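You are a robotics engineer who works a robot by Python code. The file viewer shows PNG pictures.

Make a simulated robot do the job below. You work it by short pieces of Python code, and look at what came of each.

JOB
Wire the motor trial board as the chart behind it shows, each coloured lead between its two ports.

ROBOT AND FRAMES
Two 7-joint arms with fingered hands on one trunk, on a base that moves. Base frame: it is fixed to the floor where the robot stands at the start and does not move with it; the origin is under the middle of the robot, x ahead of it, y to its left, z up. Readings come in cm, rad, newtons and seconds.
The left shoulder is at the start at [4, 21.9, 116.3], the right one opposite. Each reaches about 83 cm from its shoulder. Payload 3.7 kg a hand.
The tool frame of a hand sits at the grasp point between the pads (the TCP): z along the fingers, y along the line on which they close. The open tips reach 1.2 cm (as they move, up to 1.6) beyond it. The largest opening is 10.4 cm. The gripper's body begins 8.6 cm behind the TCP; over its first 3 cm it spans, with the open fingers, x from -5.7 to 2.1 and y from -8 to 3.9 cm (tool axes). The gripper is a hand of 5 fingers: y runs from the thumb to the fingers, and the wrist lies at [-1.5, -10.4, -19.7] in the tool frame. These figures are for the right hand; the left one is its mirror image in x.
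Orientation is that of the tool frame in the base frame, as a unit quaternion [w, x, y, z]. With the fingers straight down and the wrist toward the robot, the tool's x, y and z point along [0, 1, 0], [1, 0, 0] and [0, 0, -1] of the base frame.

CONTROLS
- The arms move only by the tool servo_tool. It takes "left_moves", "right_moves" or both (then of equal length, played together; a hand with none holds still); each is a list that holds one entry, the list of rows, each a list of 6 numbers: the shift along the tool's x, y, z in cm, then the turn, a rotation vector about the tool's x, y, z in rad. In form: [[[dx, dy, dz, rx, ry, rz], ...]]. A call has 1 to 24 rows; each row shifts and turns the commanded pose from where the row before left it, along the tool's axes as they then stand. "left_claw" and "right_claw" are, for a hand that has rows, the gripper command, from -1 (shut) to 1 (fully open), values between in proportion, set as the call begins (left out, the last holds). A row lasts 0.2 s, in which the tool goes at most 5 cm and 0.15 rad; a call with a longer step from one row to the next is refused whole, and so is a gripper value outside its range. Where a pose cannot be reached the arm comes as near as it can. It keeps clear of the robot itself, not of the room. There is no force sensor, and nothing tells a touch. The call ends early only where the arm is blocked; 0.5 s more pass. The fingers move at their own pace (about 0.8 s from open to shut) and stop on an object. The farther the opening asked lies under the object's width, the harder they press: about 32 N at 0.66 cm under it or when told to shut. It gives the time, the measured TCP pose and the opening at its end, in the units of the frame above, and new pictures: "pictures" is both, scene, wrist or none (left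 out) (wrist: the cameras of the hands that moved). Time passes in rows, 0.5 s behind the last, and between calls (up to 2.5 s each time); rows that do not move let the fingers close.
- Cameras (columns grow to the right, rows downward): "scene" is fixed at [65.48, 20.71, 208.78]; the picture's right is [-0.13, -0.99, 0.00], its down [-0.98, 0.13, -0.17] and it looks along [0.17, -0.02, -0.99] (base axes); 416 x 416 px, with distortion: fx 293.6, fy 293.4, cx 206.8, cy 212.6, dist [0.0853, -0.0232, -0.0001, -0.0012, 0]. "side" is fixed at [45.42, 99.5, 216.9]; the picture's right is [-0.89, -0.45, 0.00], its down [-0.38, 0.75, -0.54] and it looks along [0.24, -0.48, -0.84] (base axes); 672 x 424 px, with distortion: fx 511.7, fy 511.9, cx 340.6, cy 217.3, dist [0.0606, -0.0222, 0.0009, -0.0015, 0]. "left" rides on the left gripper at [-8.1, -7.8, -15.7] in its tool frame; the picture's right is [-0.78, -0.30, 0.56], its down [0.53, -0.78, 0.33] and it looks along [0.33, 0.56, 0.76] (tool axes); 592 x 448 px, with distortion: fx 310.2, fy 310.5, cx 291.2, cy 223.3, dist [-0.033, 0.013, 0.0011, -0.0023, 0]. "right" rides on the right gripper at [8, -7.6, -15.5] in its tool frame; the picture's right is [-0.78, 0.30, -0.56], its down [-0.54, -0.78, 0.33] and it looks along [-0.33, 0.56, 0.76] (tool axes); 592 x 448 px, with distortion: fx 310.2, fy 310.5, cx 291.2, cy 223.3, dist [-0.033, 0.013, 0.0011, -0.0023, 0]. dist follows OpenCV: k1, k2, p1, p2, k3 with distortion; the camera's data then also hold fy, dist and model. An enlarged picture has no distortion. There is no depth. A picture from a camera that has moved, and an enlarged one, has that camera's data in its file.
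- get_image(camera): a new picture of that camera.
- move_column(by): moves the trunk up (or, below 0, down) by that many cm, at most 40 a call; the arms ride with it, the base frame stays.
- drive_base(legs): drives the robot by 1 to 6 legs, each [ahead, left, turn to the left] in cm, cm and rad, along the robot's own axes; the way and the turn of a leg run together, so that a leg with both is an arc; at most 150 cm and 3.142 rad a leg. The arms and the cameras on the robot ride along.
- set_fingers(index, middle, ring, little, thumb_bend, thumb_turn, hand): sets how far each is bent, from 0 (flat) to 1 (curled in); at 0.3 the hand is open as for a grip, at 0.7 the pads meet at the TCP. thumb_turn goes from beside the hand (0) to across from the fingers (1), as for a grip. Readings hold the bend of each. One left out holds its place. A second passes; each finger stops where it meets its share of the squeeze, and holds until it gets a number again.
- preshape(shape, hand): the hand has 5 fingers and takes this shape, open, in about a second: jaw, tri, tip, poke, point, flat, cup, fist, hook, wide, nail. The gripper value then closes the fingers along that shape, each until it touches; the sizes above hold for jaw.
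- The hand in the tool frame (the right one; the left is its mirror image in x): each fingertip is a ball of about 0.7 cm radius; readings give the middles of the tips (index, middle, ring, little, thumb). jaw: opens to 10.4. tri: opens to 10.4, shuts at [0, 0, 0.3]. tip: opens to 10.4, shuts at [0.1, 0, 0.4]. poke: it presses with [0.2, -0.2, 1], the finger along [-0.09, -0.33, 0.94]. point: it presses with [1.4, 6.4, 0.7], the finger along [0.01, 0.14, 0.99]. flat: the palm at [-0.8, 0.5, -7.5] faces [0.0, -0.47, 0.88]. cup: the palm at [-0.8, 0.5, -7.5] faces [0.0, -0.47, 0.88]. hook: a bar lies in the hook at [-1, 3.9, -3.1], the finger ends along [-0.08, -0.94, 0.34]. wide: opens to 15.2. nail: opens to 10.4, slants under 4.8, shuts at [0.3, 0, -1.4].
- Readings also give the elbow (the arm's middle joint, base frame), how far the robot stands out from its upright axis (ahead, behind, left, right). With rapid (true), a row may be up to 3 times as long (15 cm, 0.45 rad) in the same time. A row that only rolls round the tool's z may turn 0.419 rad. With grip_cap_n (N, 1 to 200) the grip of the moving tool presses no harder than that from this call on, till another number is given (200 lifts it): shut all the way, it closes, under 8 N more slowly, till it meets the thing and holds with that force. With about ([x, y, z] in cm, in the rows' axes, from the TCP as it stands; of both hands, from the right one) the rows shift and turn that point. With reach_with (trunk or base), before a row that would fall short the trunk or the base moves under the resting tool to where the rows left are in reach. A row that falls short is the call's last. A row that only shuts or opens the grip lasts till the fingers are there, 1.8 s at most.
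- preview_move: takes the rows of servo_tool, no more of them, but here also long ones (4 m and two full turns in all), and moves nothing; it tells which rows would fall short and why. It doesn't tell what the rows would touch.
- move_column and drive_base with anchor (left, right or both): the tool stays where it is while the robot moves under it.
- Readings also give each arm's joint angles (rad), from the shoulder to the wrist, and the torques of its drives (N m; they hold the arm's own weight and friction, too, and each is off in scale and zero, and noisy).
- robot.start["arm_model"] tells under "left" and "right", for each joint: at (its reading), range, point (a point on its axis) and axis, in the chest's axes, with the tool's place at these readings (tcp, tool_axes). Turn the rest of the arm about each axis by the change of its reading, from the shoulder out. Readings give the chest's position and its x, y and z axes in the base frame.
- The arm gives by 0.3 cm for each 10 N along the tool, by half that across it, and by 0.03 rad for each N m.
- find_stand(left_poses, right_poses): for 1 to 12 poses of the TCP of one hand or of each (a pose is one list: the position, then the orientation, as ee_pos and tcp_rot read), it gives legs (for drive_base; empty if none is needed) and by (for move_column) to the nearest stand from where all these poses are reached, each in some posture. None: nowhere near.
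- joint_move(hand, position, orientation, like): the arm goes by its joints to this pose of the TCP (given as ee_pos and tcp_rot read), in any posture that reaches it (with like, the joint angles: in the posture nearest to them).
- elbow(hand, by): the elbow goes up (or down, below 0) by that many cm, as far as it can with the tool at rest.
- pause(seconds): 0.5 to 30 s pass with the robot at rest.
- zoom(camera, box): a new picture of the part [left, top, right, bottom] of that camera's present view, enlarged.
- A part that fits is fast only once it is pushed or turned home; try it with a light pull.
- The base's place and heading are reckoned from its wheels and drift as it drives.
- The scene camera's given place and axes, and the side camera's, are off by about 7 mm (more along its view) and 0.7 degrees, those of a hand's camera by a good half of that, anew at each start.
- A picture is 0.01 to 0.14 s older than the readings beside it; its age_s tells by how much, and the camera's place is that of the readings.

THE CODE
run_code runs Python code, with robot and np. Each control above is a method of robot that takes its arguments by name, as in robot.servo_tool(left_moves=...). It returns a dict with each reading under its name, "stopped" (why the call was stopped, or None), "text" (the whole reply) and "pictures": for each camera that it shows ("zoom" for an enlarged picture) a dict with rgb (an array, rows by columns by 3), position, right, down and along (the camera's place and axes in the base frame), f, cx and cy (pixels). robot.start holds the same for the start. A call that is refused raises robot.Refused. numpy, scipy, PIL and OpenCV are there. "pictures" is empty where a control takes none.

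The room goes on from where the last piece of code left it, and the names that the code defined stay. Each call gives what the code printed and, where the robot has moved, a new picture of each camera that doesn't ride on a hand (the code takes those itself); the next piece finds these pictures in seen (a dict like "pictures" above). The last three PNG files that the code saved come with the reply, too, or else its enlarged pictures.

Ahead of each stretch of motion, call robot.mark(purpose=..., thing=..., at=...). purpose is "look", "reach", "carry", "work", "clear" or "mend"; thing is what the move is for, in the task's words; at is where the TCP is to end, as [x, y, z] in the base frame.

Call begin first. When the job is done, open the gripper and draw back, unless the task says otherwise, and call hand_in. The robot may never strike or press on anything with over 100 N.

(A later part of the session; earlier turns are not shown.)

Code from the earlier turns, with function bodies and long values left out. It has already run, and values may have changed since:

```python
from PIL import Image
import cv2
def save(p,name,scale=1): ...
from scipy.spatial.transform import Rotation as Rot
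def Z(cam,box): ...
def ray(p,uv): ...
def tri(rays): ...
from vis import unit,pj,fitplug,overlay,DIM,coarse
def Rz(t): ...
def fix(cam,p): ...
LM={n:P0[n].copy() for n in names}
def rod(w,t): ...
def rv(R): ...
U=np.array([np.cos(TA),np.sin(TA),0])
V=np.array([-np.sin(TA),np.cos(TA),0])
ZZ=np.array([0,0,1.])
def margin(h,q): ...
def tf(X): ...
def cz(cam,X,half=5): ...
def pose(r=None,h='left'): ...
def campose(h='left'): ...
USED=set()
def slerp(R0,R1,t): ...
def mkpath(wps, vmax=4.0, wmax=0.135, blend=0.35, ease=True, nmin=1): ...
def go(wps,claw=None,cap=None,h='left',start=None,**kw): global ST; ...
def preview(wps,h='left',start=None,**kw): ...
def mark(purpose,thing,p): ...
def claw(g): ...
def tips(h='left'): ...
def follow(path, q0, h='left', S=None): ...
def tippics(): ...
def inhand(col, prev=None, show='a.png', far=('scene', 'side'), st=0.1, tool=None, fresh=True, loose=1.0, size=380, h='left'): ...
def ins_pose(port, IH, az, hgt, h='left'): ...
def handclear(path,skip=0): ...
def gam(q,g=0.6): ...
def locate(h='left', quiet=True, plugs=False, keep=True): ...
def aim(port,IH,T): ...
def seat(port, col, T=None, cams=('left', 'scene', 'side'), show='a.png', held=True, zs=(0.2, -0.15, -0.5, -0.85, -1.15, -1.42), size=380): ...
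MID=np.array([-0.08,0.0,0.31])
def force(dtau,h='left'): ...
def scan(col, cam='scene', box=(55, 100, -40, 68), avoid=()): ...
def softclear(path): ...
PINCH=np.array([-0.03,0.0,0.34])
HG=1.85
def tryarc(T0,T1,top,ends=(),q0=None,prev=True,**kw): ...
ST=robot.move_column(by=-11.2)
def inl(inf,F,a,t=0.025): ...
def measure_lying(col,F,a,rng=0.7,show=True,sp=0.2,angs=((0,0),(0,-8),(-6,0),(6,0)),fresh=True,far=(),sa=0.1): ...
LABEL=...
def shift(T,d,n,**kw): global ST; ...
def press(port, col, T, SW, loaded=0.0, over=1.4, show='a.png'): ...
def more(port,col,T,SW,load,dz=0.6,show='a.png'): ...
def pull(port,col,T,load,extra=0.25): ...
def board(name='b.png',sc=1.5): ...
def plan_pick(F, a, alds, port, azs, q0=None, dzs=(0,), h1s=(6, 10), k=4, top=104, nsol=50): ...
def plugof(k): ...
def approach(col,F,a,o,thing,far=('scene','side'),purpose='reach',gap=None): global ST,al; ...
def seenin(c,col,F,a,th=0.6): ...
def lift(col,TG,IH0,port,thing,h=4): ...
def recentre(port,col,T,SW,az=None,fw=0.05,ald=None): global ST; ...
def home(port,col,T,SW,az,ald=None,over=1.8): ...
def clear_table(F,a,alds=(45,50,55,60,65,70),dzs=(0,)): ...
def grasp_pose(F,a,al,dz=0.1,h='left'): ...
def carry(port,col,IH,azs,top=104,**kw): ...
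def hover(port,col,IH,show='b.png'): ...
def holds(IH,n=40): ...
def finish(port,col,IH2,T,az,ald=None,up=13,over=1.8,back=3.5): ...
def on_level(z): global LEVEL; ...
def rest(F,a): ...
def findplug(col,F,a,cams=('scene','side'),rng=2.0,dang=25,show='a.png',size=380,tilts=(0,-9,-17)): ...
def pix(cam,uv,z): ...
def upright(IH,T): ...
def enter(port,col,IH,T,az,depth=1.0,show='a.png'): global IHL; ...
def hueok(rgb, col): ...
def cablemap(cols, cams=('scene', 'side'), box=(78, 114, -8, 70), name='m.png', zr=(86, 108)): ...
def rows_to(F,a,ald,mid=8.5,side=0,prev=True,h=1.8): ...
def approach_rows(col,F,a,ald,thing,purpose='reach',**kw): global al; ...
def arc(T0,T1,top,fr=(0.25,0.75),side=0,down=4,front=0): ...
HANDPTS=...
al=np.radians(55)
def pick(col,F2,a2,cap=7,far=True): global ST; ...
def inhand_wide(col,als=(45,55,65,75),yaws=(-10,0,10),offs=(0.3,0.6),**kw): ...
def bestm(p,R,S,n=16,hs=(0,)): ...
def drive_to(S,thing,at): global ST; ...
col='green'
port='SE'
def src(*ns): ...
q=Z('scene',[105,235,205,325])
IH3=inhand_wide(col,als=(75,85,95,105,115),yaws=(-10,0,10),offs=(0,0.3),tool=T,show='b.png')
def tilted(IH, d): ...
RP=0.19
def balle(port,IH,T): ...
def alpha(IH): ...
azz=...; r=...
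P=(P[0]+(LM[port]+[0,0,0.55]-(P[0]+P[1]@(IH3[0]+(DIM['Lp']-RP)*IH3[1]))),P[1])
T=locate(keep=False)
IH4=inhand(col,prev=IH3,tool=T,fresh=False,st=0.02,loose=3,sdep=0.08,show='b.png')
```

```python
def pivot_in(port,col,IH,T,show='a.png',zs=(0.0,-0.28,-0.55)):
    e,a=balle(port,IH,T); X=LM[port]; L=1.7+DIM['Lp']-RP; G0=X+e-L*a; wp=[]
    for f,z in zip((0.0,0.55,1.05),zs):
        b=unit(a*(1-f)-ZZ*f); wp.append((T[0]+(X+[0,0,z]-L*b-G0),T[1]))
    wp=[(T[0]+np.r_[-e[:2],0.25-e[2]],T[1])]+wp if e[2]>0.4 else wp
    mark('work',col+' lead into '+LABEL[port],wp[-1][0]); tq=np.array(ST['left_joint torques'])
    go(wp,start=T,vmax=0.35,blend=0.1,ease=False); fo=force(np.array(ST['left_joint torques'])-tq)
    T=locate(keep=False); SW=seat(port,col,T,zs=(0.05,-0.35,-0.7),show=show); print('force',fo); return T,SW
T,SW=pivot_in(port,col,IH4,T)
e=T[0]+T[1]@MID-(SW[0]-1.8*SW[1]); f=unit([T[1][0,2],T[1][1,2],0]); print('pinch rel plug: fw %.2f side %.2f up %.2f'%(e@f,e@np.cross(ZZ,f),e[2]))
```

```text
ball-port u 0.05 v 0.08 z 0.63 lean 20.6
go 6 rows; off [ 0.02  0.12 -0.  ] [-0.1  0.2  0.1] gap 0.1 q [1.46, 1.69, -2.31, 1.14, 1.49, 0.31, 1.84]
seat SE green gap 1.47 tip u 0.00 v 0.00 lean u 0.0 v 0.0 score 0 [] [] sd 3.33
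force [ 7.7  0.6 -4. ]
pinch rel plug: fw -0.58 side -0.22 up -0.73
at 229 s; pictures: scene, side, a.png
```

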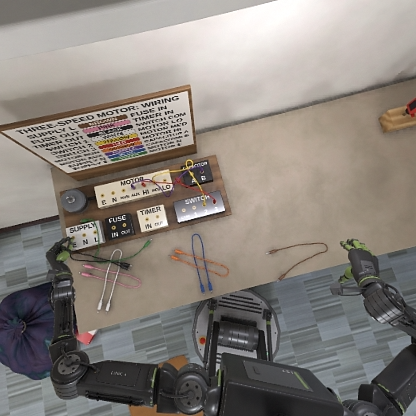

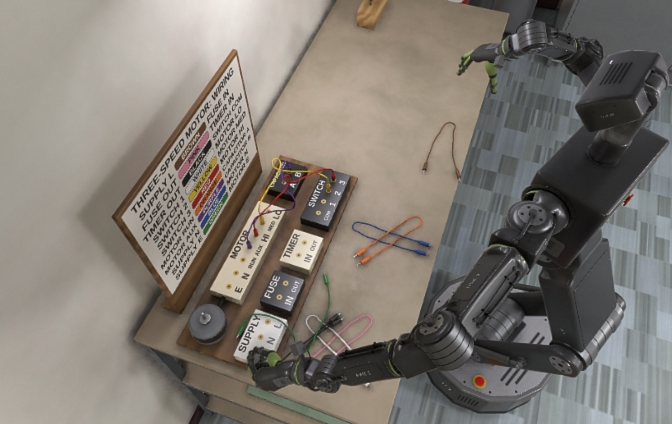

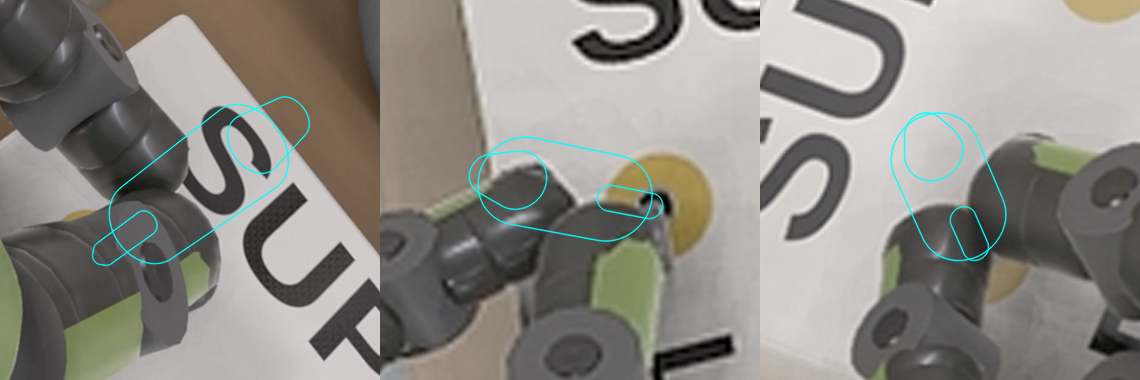

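```python
save(Z('scene',[45,195,165,315]),'a.png',1.8); save(Z('side',[190,255,390,405]),'b.png',1.5)
save(robot.get_image(camera='left')['pictures']['left'],'c.png',1.5)
```

```text
at 229 s; pictures: a.png, b.png, c.png
```

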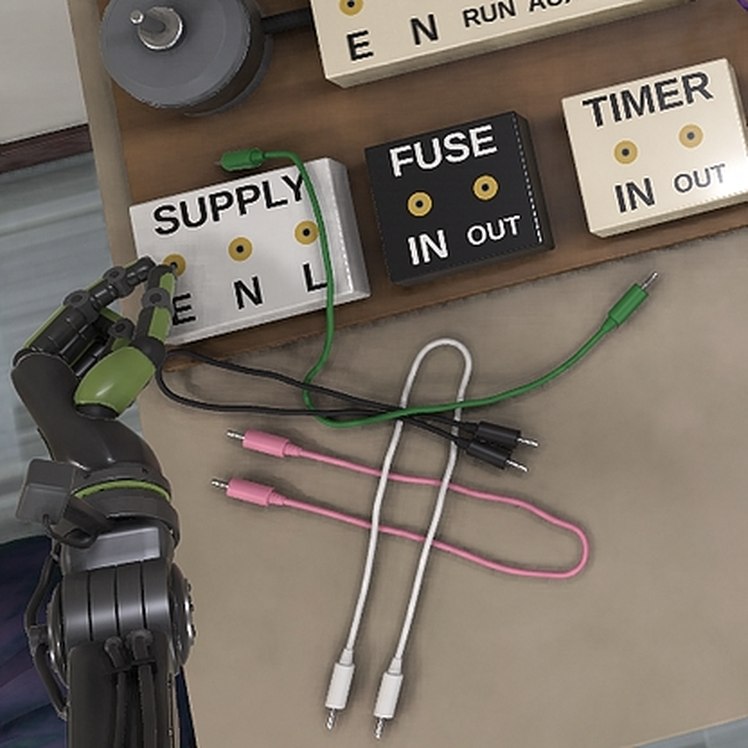

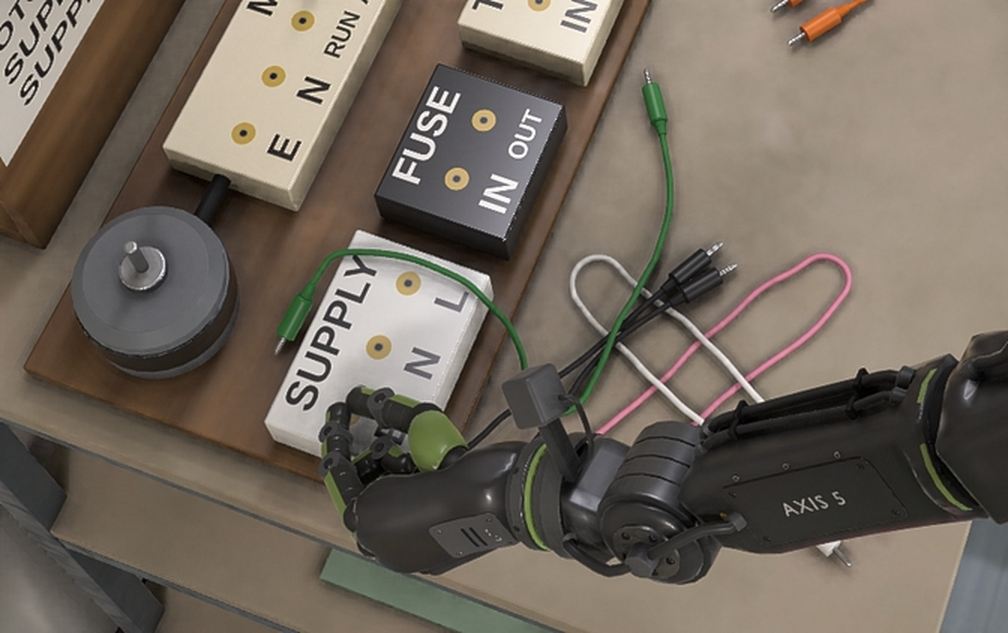

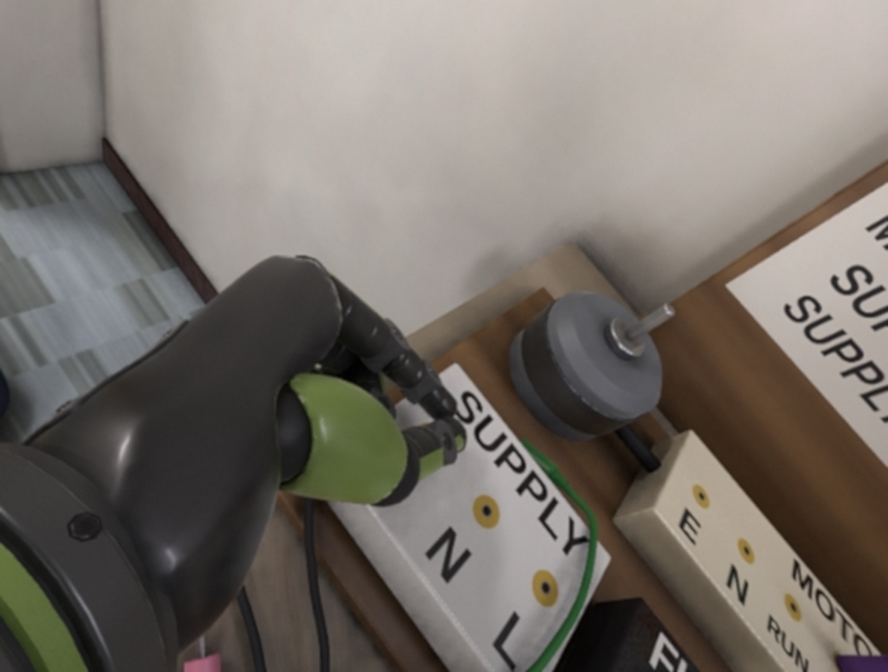

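```python
im0=cv2.resize(q['rgb'][215:335,150:270],(600,600),interpolation=cv2.INTER_CUBIC)
z1=Z('scene',[68,244,138,300]); z2=Z('scene',[165,228,235,298])
g=lambda im:(255*(im/255.)**0.7).astype(np.uint8)
Image.fromarray(np.hstack([g(im0),g(cv2.resize(z2['rgb'],(600,600),interpolation=cv2.INTER_CUBIC))])).save('a.png')
Image.fromarray(g(cv2.resize(z1['rgb'],None,fx=2.4,fy=2.4,interpolation=cv2.INTER_CUBIC))).save('b.png')
z3=Z('side',[280,295,370,355]); Image.fromarray(g(cv2.resize(z3['rgb'],None,fx=1.6,fy=1.6,interpolation=cv2.INTER_CUBIC))).save('c.png')
print(z1['rgb'].shape,z3['rgb'].shape)
```

```text
(416, 416, 3) (422, 672, 3)
at 229 s; pictures: a.png, b.png, c.png
```

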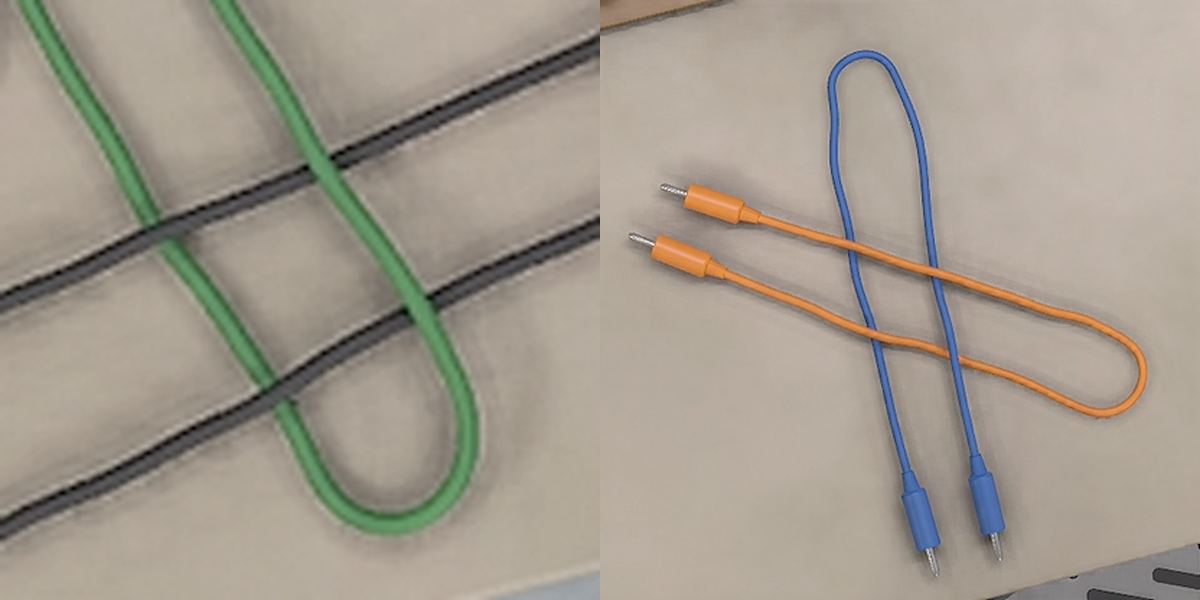

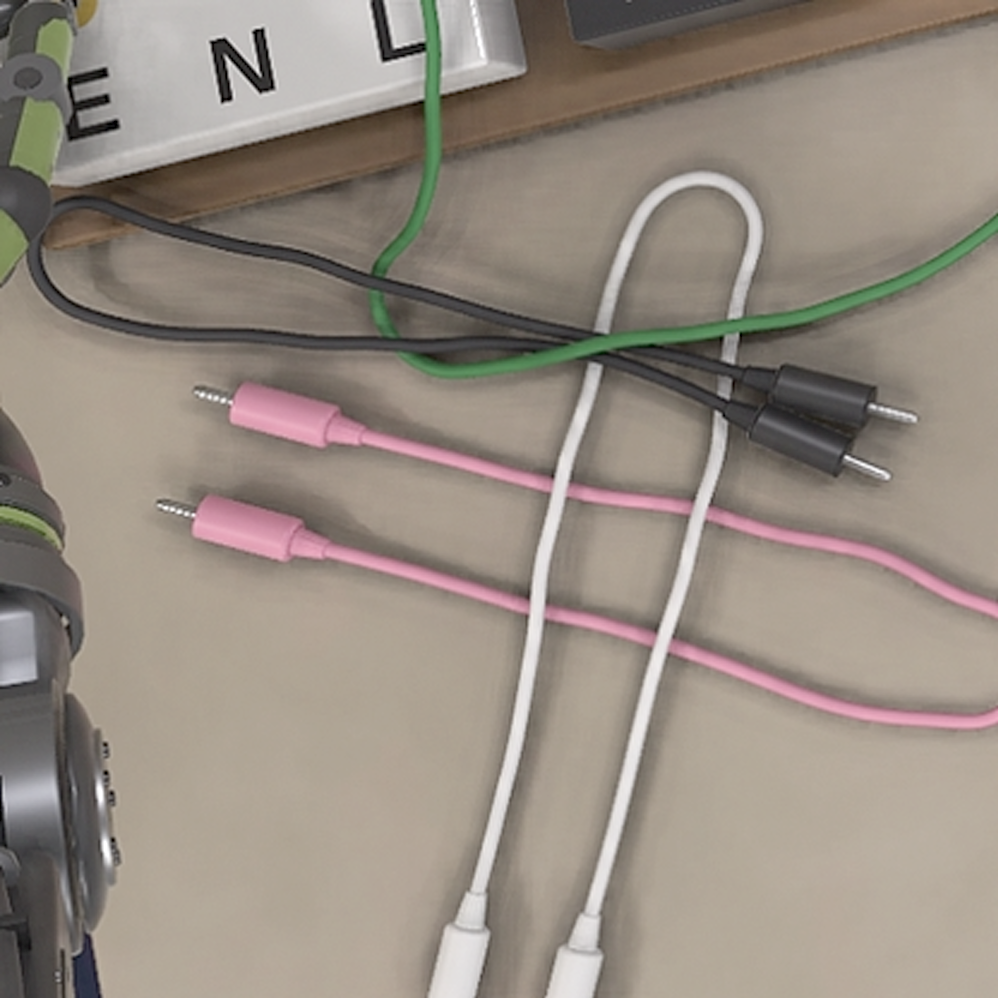

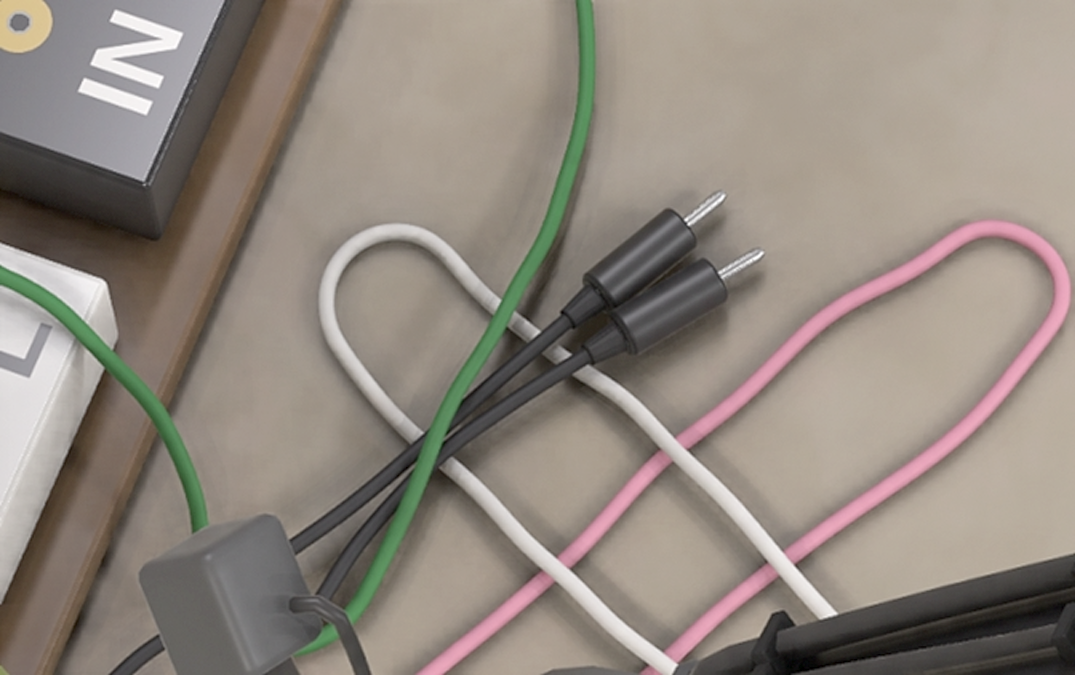

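```python
zs=Z('scene',[45,195,165,315]); zd=Z('side',[190,255,390,405])
def tr(p1,p2):
    X=tri([ray(fix('scene',zs),np.array(p1)/1.8),ray(fix('side',zd),np.array(p2)/1.5)]); return X[0] if isinstance(X,tuple) else X
Fg=tr((223,161),(286,335)); Rg_=tr((258,157),(301,300)); print(tf(Fg),Fg[2],tf(Rg_),Rg_[2])
Ms=tr((139,14),(131,247)); print('motor shaft top',tf(Ms),Ms[2]); Mb=tr((154,27),(142,268)); print('boss',tf(Mb),Mb[2])
for nm,p1,p2 in (('supply back-left',(129,204),(264,426)),('supply back-right',(331,157),(358,231)),('board back-left',(0,0),(25,369))):
    if p1!=(0,0): X=tr(p1,p2); print(nm,tf(X).round(1),X[2].round(1))
a0=unit(Fg-Rg_); pics=[cz(c,Fg-1.4*a0,4) for c in('scene','side')]
F,a,inf=fitplug(pics,Fg,a0,'green',prior=lambda F,b:(b-a0)/0.3,wins=(.45,.3,.2,.12,.08),usepin=False)
print(tf(F).round(2),F[2].round(2),'az %.0f tilt %.1f'%(np.degrees(np.arctan2(a@V,a@U)),np.degrees(np.arcsin(a[2]))),'tip z',(F+1.42*a)[2].round(2),inf['n'],inf['rms'])
Image.fromarray(np.hstack([overlay(gam(x,0.7),F,a,size=450,half=4) for x in pics])).save('a.png')
```

```text
[97.501 58.011] 88.64698837121473 [97.346 55.719] 88.84172884017867
motor shaft top [105.924  58.403] 96.52521725303325
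boss [105.693  58.648] 94.0365552659494
supply back-left [95.9 63.9] 90.0
supply back-right [95.8 50.7] 89.9
[97.62 57.93] 88.14 az 77 tilt -31.2 tip z 87.41 [56, 112] [0.018, 0.011]
at 229 s; pictures: a.png
```

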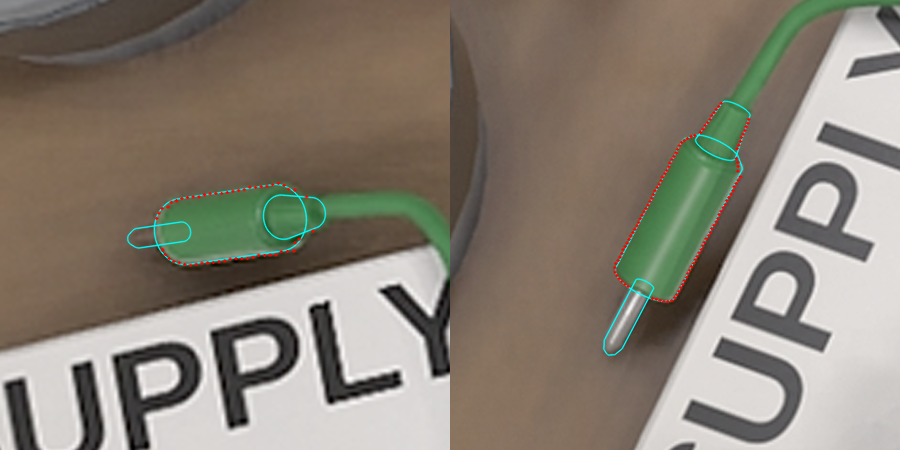

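```python
USED.update({('black',0),('black',1),('orange',0),('orange',1)})
col='orange'; port='MR'; LEVEL=None
F,a=findplug(col,*plugof((col,0)),cams=('scene','side'),rng=1.0,dang=10,show='a.png')
print('right hand',tf(pose(h='right')[0]).round(1),pose(h='right')[0][2])
def reach_wp(F,a,ald,up=6,top=None,h=1.8,side=0):
    T=campose(); p0,R0=T; pg,Rg=grasp_pose(F,a,np.radians(ald),dz=0); m=p0*0.4+pg*0.6+side*V; m[2]=top or max(pg[2]+13,p0[2]+up)
    wp=([(p0+[0,0,up],R0)] if up else [])+[(m,slerp(R0,Rg,0.5)),(pg+[0,0,7],slerp(R0,Rg,0.92)),(pg+[0,0,4],Rg),(pg+[0,0,h],Rg)]
    path=mkpath([T]+wp+[(pg,Rg)]); qs,e=follow(path,ST['left_joint angles']); r=preview(wp+[(pg,Rg)],start=T)['text'].split('\n')[0]
    print(ald,len(path),round(e,3),qs[-1].round(2),'mg %.2f'%margin('left',qs[-1]),'soft',softclear(path[2:-4]).round(1),'hard',handclear(path[2:],1).min().round(1),r[:200]); return wp,r.startswith('every'),qs[-1]
wp,ok,qe=reach_wp(F,a,41)
O=plan_pick(F,a,(41,),'MR',(-20,0,20),q0=None,dzs=(0,),h1s=(6,10),k=4,top=104,nsol=50)
cablemap(('yellow','red','purple','green'),name='m.png')
```

```text
plug orange u,v [76.4 24.4] rest -0.02 az 58 tilt -1.3 [0.93, 0.88] [76, 102] [0.009, 0.006]
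right hand [ 58.2 -28.7] 112.38
41 22 0.0 [ 1.14  1.01 -1.98  2.19  0.01 -1.7   1.11] mg 0.31 soft 12.2 hard 0.8 every row is in reach
28.9 al 41 dz 0 h1 6 [-0.1, -0.0, 0.1, 2.3, 2.6, 1.3, 2.5] L=96 rot=248 dev=25.4 sink=0 hc=-0.1 ac=3.3 mg=0.17 over=0 top=109 soft=-1.3 
     -> az -20 [1.5, 0.1, 2.2, 1.1, 2.5, 0.2, 2.8] e=0 mg=0.21 ac=-0.8 n=22
32.8 al 41 dz 0 h1 10 [1.7, 1.0, -2.3, 2.4, 0.3, -1.7, 1.1] L=56 rot=161 dev=15.1 sink=12.5 hc=-1.3 ac=9.7 mg=0.1 over=0 top=97 soft=11 
     -> az -20 [1.1, 1.1, -1.4, 1.1, 0.5, -0.9, 2.5] e=0 mg=0.54 ac=5 n=22
32.8 al 41 dz 0 h1 10 [1.4, 1.1, -1.9, 2.4, 0.2, -1.8, 1.0] L=55 rot=160 dev=15 sink=12.5 hc=-1.3 ac=9.9 mg=0.1 over=0 top=97 soft=10.9 
     -> az -20 [1.0, 1.1, -1.3, 1.1, 0.5, -0.9, 2.4] e=0 mg=0.58 ac=5 n=22
33.0 al 41 dz 0 h1 10 [0.9, 1.1, -1.4, 2.4, 0.1, -1.8, 0.7] L=55 rot=159 dev=15 sink=12.5 hc=-1.3 ac=10.2 mg=0.1 over=0 top=97 soft=10.4 
     -> az -20 [0.8, 1.0, -0.8, 1.1, 0.3, -1.0, 2.3] e=0 mg=0.75 ac=5 n=22
at 229 s; pictures: scene, side, a.png, m.png
```

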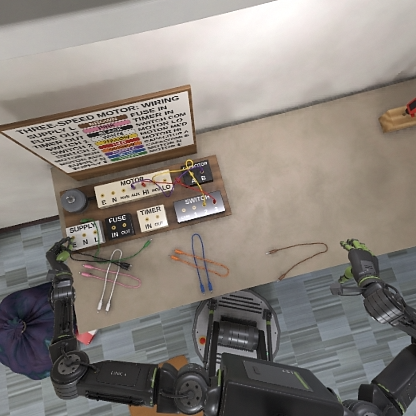

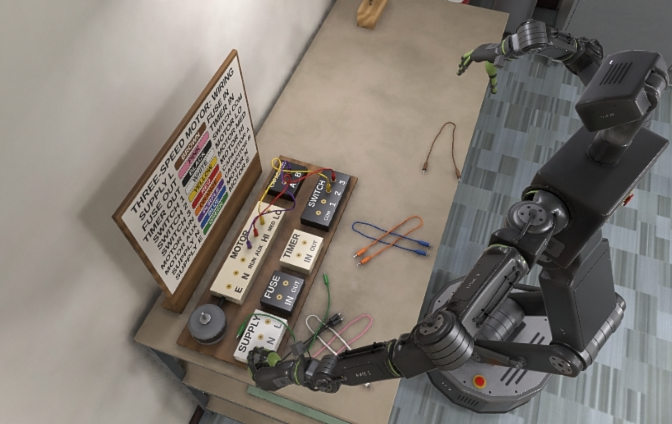

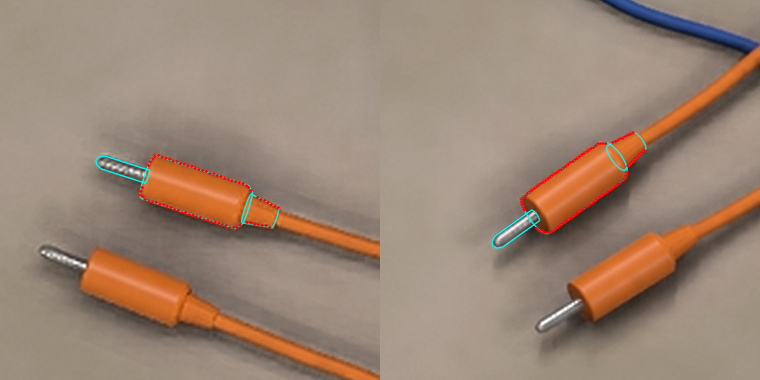

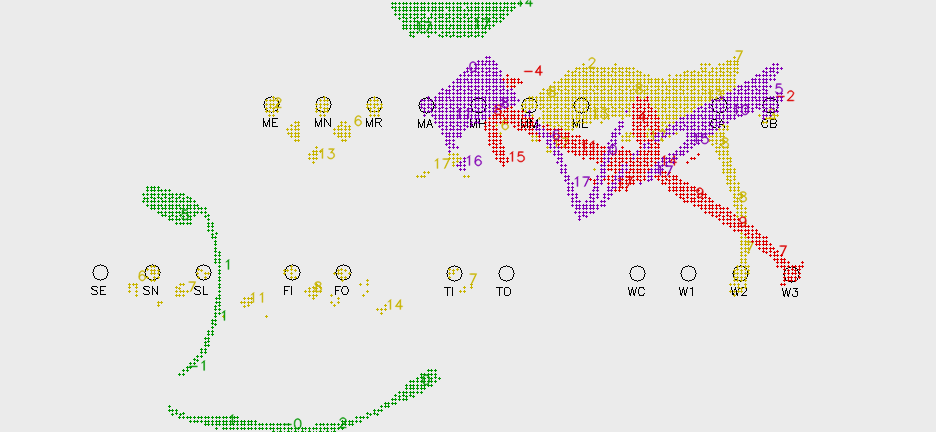

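```python
def approach_wp(col,F,a,ald,wp,thing,purpose='reach',gap=None):
    global al
    al=np.radians(ald); mark(purpose,thing,grasp_pose(F,a,al)[0]); go(wp,start=campose(),**({} if gap is None else dict(claw=claw(gap),cap=7)))
    return measure_lying(col,F,a,far=[c for c in('scene','side') if seenin(c,col,F,a)],sa=0.2,angs=((0,0),(0,-8),(0,6),(5,-5),(-5,-5)))
F2,a2,inf=approach_wp(col,F,a,41,wp,'orange lead, first plug',gap=2.2)
```

```text
go 22 rows; off [0.04 0.01 0.24] [-0.  -0.   0.1] gap 2.16 q [1.37, 1.0, -2.18, 2.26, 0.1, -1.72, 1.19]
lying orange 0.93 moved [0.05 0.   0.12] turn -0.8 tilt -1.9 rest 0.09 score 106 [114] [0.005] in tool [-1.33  0.03  1.69]
at 234 s; pictures: scene, side, a.png
```

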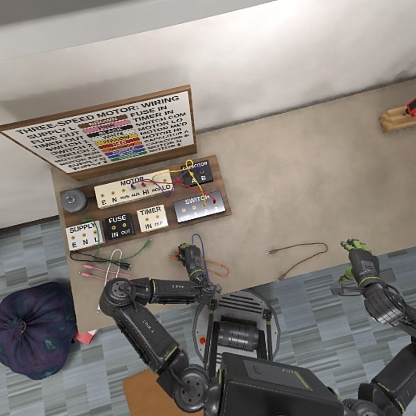

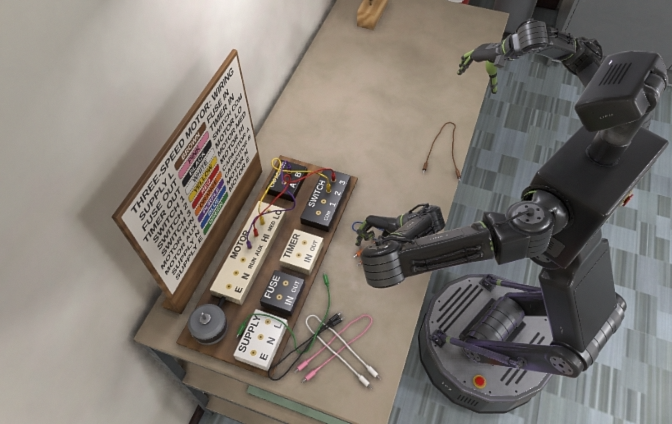

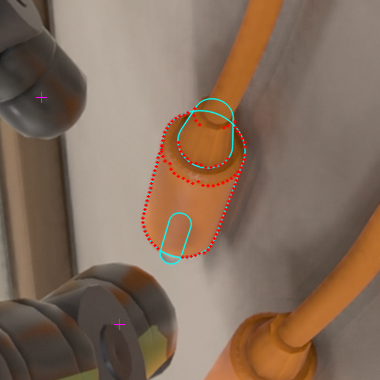

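```python
TG,IH0=pick(col,F2,a2,cap=7); IH=lift(col,TG,IH0,port,'orange lead, first plug: draw it clear of the blue lead',h=4); print(holds(IH))
T=campose()
def P3(u,v,z): return u*U+v*V+z*ZZ
for az_ in (-20,0):
  T1=ins_pose(port,IH,az_,1.1)
  for fr in (0.35,0.5,0.65):
    Rm=slerp(T[1],T1[1],fr); b=Rm@IH[1]
    wp1=[(P3(77,12,97),slerp(T[1],Rm,0.35)),(P3(80,-22,100),Rm)]
    wp2=[(P3(84,10,106),slerp(Rm,T1[1],0.6)),(P3(100,37,101),T1[1]),(T1[0]+[0,0,4],T1[1]),T1]
    path=mkpath([T]+wp1); qs,e=follow(path,ST['left_joint angles'])
    print(az_,fr,'plug az %.0f el %.0f'%(np.degrees(np.arctan2(b@V,b@U)),np.degrees(np.arcsin(b[2]))),'wrist',tf(wp1[-1][0]+Rm@HANDPTS[7,:3]).round(0),len(path),'e %.2f'%e,qs[-1].round(2),'hc %.1f'%handclear(path[1:],1).min(),'soft %.1f'%softclear(path),preview(wp1,start=T)['text'].split('\n')[0][:150])
```

```text
go 4 rows; off [ 0.19 -0.04  0.23] [ 0.  -0.9 -0.1] gap 2.16 q [1.27, 1.0, -2.13, 2.21, 0.02, -1.69, 1.18]
lying orange 0.82 moved [-0.04 -0.04 -0.14] turn 0.5 tilt -2.0 rest -0.05 score 176 [105, 105] [0.008, 0.019] in tool [-0.09 -0.1   0.34]
touch [-0.8  2.3  9.1] tips over axis 0.05 side 0.10 along 0.04
go 3 rows; off [ 0.1   0.16 -0.28] [-0.   0.4  0. ] gap 0.0 q [1.34, 1.06, -2.09, 2.31, 0.08, -1.72, 1.1]
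inhand al 40.2 yaw -1.3 h 1.74 off -0.16 y -0.10 tip [ 1.8  -0.08  2.96] T [-0.08  0.13 -0.03] ['left', 'scene', 'side'] [80, 33, 73] [0.013, 0.012, 0.01] [0.05 0.05 0.08 0.01 0.02]
True
-20 0.35 plug az 81 el -28 wrist [ 64. -28.] 13 e 0.00 [ 1.43 -0.37 -1.69  0.66  0.52 -1.7   1.43] hc 7.7 soft 6.1 left hand would fall short: row 12, 13 (row 12: the arm would meet the other arm; short by 0.4 cm and 0.0 rad; the last pose is in reach with the trun
-20 0.5 plug az 88 el -41 wrist [ 64. -28.] 13 e 0.00 [ 1.45 -0.37 -1.74  0.68  0.6  -1.75  1.78] hc 7.6 soft 6.0 left hand would fall short: row 13 (row 13: the arm would meet the other arm; short by 2.0 cm and 0.035 rad; the last pose is in reach with the trunk 
-20 0.65 plug az 95 el -55 wrist [ 64. -27.] 14 e 0.00 [ 1.45 -0.36 -1.75  0.69  0.65 -1.79  2.13] hc 7.0 soft 6.1 left hand would fall short: row 14 (row 14: the arm would meet the other arm; short by 1.8 cm and 0.052 rad; the last pose is in reach with the trunk 
0 0.35 plug az 85 el -26 wrist [ 63. -30.] 13 e 0.14 [ 1.42 -0.37 -1.69  0.59  0.46 -1.82  1.52] hc 7.6 soft 6.1 left hand would fall short: row 12, 13 (row 12: the arm would meet the other arm; short by 2.1 cm and 0.035 rad; no clear posture reaches the last pos
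0 0.5 plug az 94 el -39 wrist [ 64. -31.] 13 e 0.23 [ 1.28 -0.37 -1.31  0.63  0.03 -1.94  1.74] hc 7.5 soft 6.0 left hand would fall short: row 12, 13 (row 12: the arm would meet the other arm; short by 3.0 cm and 0.07 rad; no clear posture reaches the last pose
0 0.65 plug az 102 el -54 wrist [ 64. -32.] 14 e 0.17 [ 1.42 -0.37 -1.67  0.57  0.56 -1.94  2.26] hc 6.8 soft 6.1 left hand would fall short: row 13, 14 (row 13: the arm would meet the other arm; short by 3.7 cm and 0.105 rad; no clear posture reaches the last pos
at 238 s; pictures: scene, side, a.png
```

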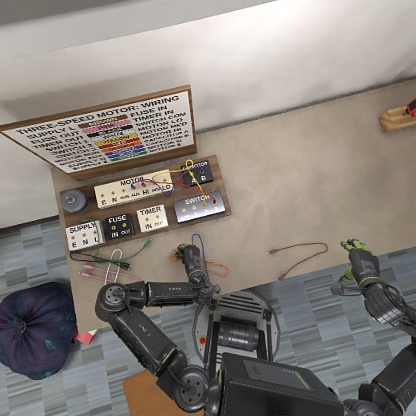

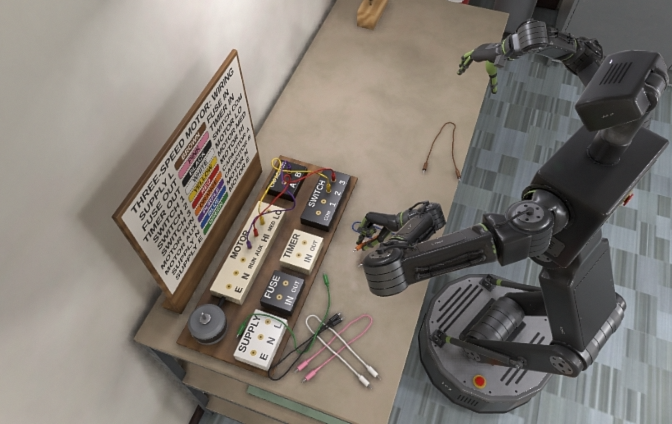

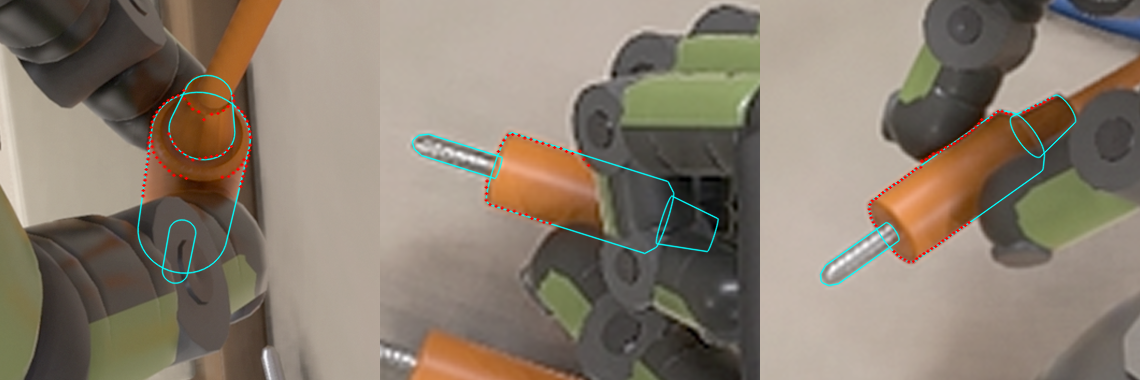

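```python
T1=ins_pose(port,IH,-10,1.1); w=rv(T[1].T@T1[1]); print('short way in tool axes',w.round(2))
sg=np.sign(w[2])
def Ry(dyaw,roll): return Rz(np.radians(dyaw))@T[1]@Rz(sg*np.radians(roll))
for dy,ro in ((-60,0),(-80,0),(-80,30),(-100,30),(-80,60)):
    Rm=Ry(dy,ro); b=Rm@IH[1]
    wp1=[(P3(77,12,97),slerp(T[1],Rm,0.35)),(P3(79,-22,100),Rm)]
    wp2=[(P3(83,10,106),slerp(Ry(dy,ro+60),T1[1],0.25)),(P3(100,37,101),T1[1]),(T1[0]+[0,0,4],T1[1]),T1]
    path=mkpath([T]+wp1); qs,e=follow(path,ST['left_joint angles']); path2=mkpath([wp1[-1]]+wp2); qs2,e2=follow(path2,qs[-1])
    print(dy,ro,'plug az %.0f el %.0f'%(np.degrees(np.arctan2(b@V,b@U)),np.degrees(np.arcsin(b[2]))),'wrist',tf(wp1[-1][0]+Rm@HANDPTS[7,:3]).round(0),len(path),'e %.2f'%e,qs[-1].round(2),'hc %.1f'%handclear(path[1:],1).min(),'soft %.1f'%softclear(path),preview(wp1,start=T)['text'].split('\n')[0][:120])
    print('    back',len(path2),'e %.2f'%e2,qs2[-1].round(2),'soft %.1f'%softclear(path2[:-6]))
```

```text
short way in tool axes [ 0.15 -0.96 -2.1 ]
-60 0 plug az -2 el -1 wrist [ 66. -11.] 13 e 0.00 [ 1.44  0.27 -1.68  1.58  0.45 -0.95  0.25] hc 7.6 soft 7.7 every row is in reach
    back 26 e 0.00 [ 0.7   0.9  -0.52  1.17  0.14 -1.24  2.17] soft 6.0
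-80 0 plug az -22 el -1 wrist [70. -7.] 14 e 0.00 [ 1.54  0.38 -1.81  1.58  0.67 -0.5  -0.04] hc 7.1 soft 7.7 every row is in reach
    back 28 e 0.00 [ 0.62  0.76 -0.23  1.17 -0.04 -1.25  2.  ] soft 5.4
-80 30 plug az -3 el -5 wrist [67. -6.] 13 e 0.00 [ 1.31  0.41 -1.65  1.67  0.01 -0.73  0.72] hc 7.7 soft 7.7 every row is in reach
    back 24 e 0.00 [ 0.67  0.86 -0.43  1.17  0.09 -1.25  2.12] soft 6.8
-100 30 plug az -23 el -5 wrist [73. -3.] 14 e 0.00 [ 1.39  0.5  -1.73  1.56  0.15 -0.2   0.56] hc 7.1 soft 7.7 every row is in reach
    back 26 e 0.00 [ 0.6   0.61  0.03  1.17 -0.22 -1.23  1.82] soft 5.9
-80 60 plug az 13 el -16 wrist [63. -8.] 13 e 0.00 [ 1.17  0.32 -1.6   1.66 -0.31 -1.08  1.25] hc 7.6 soft 7.4 every row is in reach
    back 22 e 0.00 [ 0.64  0.82 -0.34  1.17  0.03 -1.25  2.07] soft 6.9
at 238 s; pictures: scene, side
```

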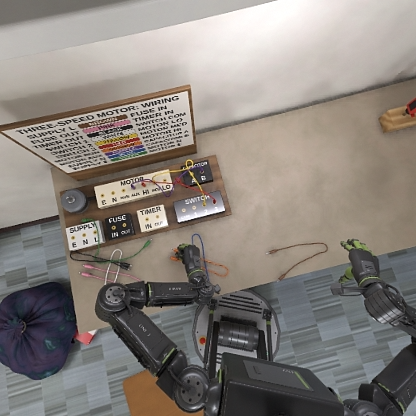

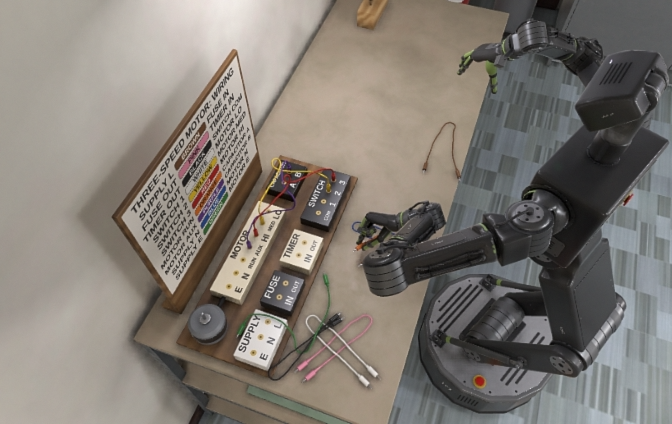

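```python
Rm=Ry(-85,30); wp1=[(P3(76,12,97),slerp(T[1],Rm,0.4)),(P3(77,-25,98),Rm)]
r=preview(wp1,start=T)['text'].split('\n')[0]; print(r); assert r.startswith('every')
Tpick=T
mark('carry','orange lead, first plug: draw it clear of the blue lead',wp1[-1][0]); go(wp1,start=T,vmax=3.6)
IH=inhand(col,prev=IH,loose=4,show='a.png'); print(holds(IH))
save(Z('scene',[160,205,320,315]),'b.png',1.8); save(Z('side',[330,110,510,290]),'c.png',1.5)
```

```text
every row is in reach
go 15 rows; off [-0.51  0.49  0.32] [0.1 0.2 0.2] gap 0.06 q [1.43, 0.33, -1.86, 1.63, -0.08, -0.68, 0.97]
inhand al 50.2 yaw -0.7 h 1.77 off -0.43 y -0.08 tip [ 2.11 -0.07  2.77] T [0. 0. 0.] ['left'] [86] [0.008] [0.09 0.1  0.16 0.01 0.03]
True
at 244 s; pictures: scene, side, a.png, b.png, c.png
```

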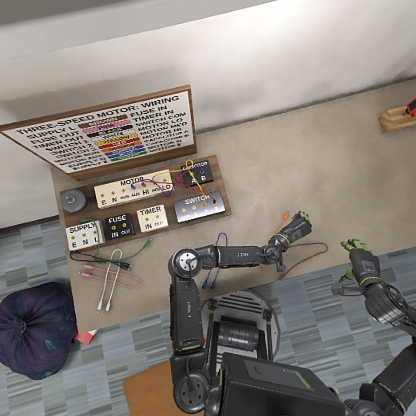

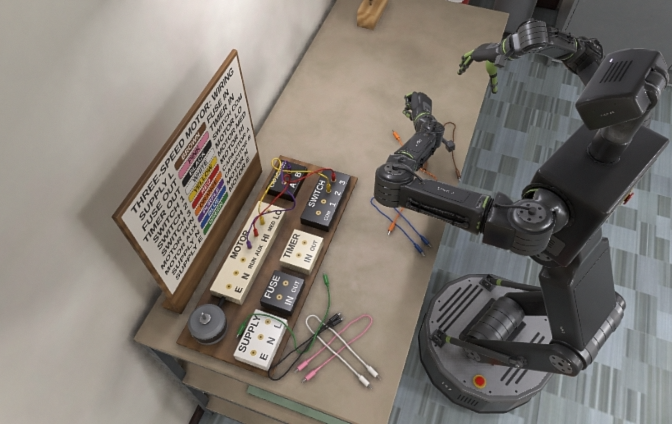

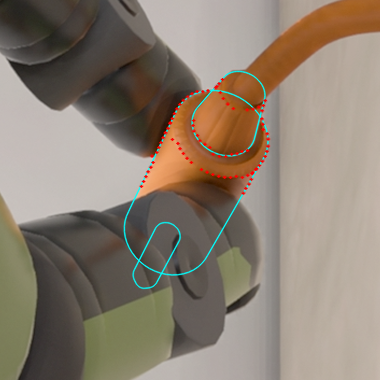

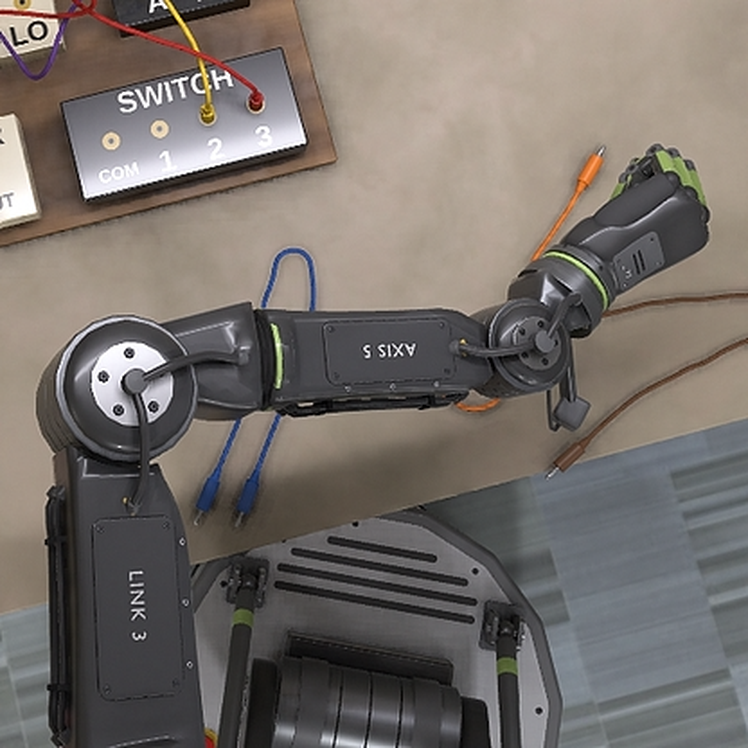

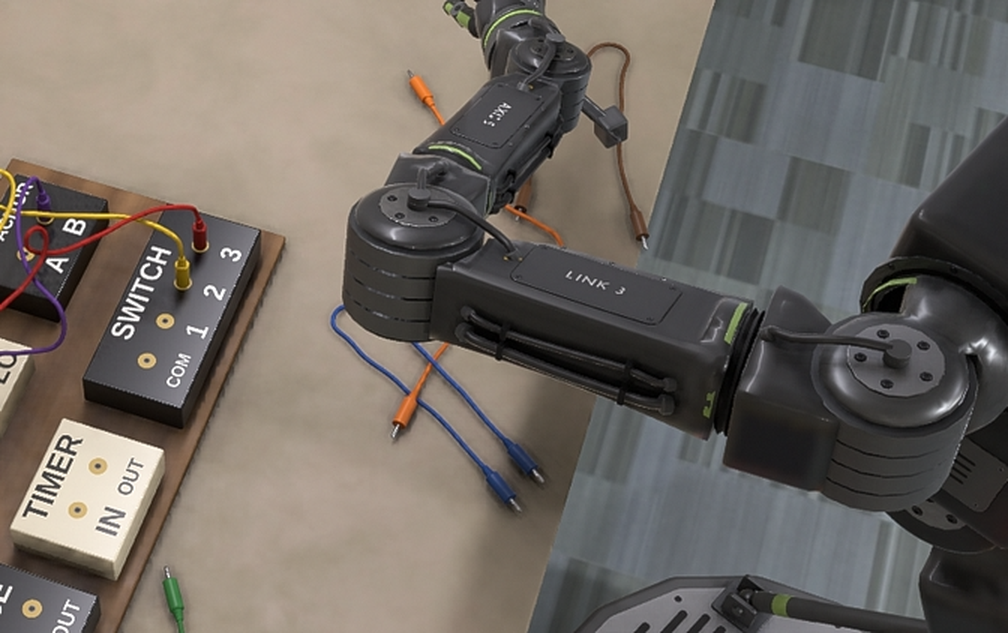

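```python
print([k for k in ST.keys()])
for k in ST:
    if 'left' in k and ('finger' in k or 'tip' in k or 'bend' in k or 'open' in k or 'grip' in k): print(k,ST[k])
r=robot.get_image(camera='left'); print(r['text'][:1500])
save(r['pictures']['left'],'a.png',1.5)
```

```text
['stopped', 'text', 'clock', 'left_ee_pos', 'left_tcp_rot', 'left_finger_gap', 'left_shape', 'left_bend', 'left_fingertips', 'left_joint angles', 'left_joint torques', 'left_elbow', 'right_ee_pos', 'right_tcp_rot', 'right_finger_gap', 'right_shape', 'right_bend', 'right_fingertips', 'right_joint angles', 'right_joint torques', 'right_elbow', "left joints allow a turn about the tool's z of", 'trunk travel left (down, up)', 'robot x, y, heading', 'stands out', 'chest position', 'chest axes', 'pictures']
left_finger_gap 0.06
left_bend [0.64, 0.98, 1.0, 1.0, 0.68, 1.0]
left_fingertips [[-0.12, 0.97, 0.54], [0.82, -0.3, -5.38], [2.5, -0.64, -6.23], [3.6, -0.72, -6.82], [0.0, -1.07, 0.24]]
taken
at 244 s; pictures: a.png
```

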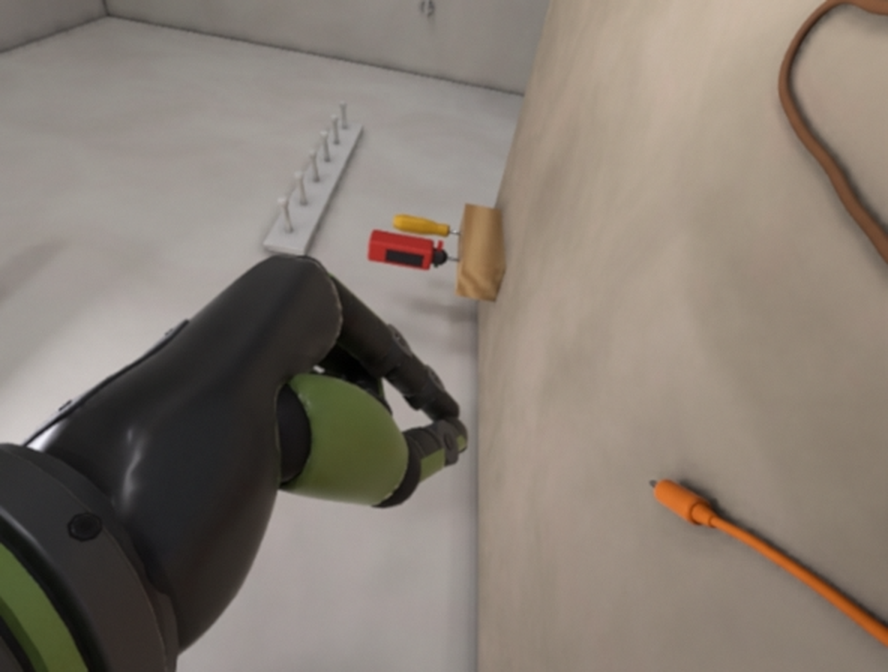

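```python
import time
print(ST['clock'], ST['text'][:900])
t=time.time(); r=robot.get_image(camera='left'); print(time.time()-t, r.keys(), r['pictures']['left'].keys())
t=time.time(); z=robot.zoom(camera='left',box=[250,220,350,320]); print(time.time()-t)
S_=scan('orange','scene',box=(72,95,-35,-8))
F,a=findplug('orange',*S_[0][:2],cams=('scene','side'),rng=1.0,dang=12,show='a.png')
save(Z('side',[365,185,435,255]),'b.png',1.2)
import dis
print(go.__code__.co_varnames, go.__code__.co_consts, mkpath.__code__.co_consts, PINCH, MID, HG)
```

```text
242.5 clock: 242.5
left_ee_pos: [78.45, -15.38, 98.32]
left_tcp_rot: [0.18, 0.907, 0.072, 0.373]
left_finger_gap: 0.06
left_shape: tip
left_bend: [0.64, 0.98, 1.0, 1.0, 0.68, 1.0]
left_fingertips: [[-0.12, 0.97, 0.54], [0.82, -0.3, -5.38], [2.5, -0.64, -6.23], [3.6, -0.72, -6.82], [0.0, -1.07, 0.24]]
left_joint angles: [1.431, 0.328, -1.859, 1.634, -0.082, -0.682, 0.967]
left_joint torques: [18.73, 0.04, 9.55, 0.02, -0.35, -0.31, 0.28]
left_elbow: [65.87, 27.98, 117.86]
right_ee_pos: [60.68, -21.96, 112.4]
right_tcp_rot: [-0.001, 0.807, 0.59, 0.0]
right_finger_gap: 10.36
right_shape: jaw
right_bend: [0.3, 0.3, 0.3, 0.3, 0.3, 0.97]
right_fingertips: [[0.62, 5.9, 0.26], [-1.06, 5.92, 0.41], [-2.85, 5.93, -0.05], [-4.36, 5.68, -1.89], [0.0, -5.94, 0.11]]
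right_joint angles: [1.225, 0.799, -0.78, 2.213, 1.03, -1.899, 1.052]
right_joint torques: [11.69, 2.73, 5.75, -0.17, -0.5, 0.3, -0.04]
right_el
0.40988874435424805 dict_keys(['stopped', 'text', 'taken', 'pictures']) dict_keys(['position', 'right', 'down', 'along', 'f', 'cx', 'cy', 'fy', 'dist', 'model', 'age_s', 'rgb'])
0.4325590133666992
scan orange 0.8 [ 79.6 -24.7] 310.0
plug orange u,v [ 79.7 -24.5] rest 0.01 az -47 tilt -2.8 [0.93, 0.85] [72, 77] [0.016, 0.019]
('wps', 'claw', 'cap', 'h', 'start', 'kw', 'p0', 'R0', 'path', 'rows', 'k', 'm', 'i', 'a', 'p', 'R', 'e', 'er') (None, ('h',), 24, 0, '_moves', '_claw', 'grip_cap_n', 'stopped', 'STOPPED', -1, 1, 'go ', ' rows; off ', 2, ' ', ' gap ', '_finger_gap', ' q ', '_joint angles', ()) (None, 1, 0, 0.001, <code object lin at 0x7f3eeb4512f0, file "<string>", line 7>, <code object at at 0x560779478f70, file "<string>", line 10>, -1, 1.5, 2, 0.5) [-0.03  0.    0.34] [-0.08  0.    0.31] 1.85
at 244 s; pictures: a.png, b.png
```

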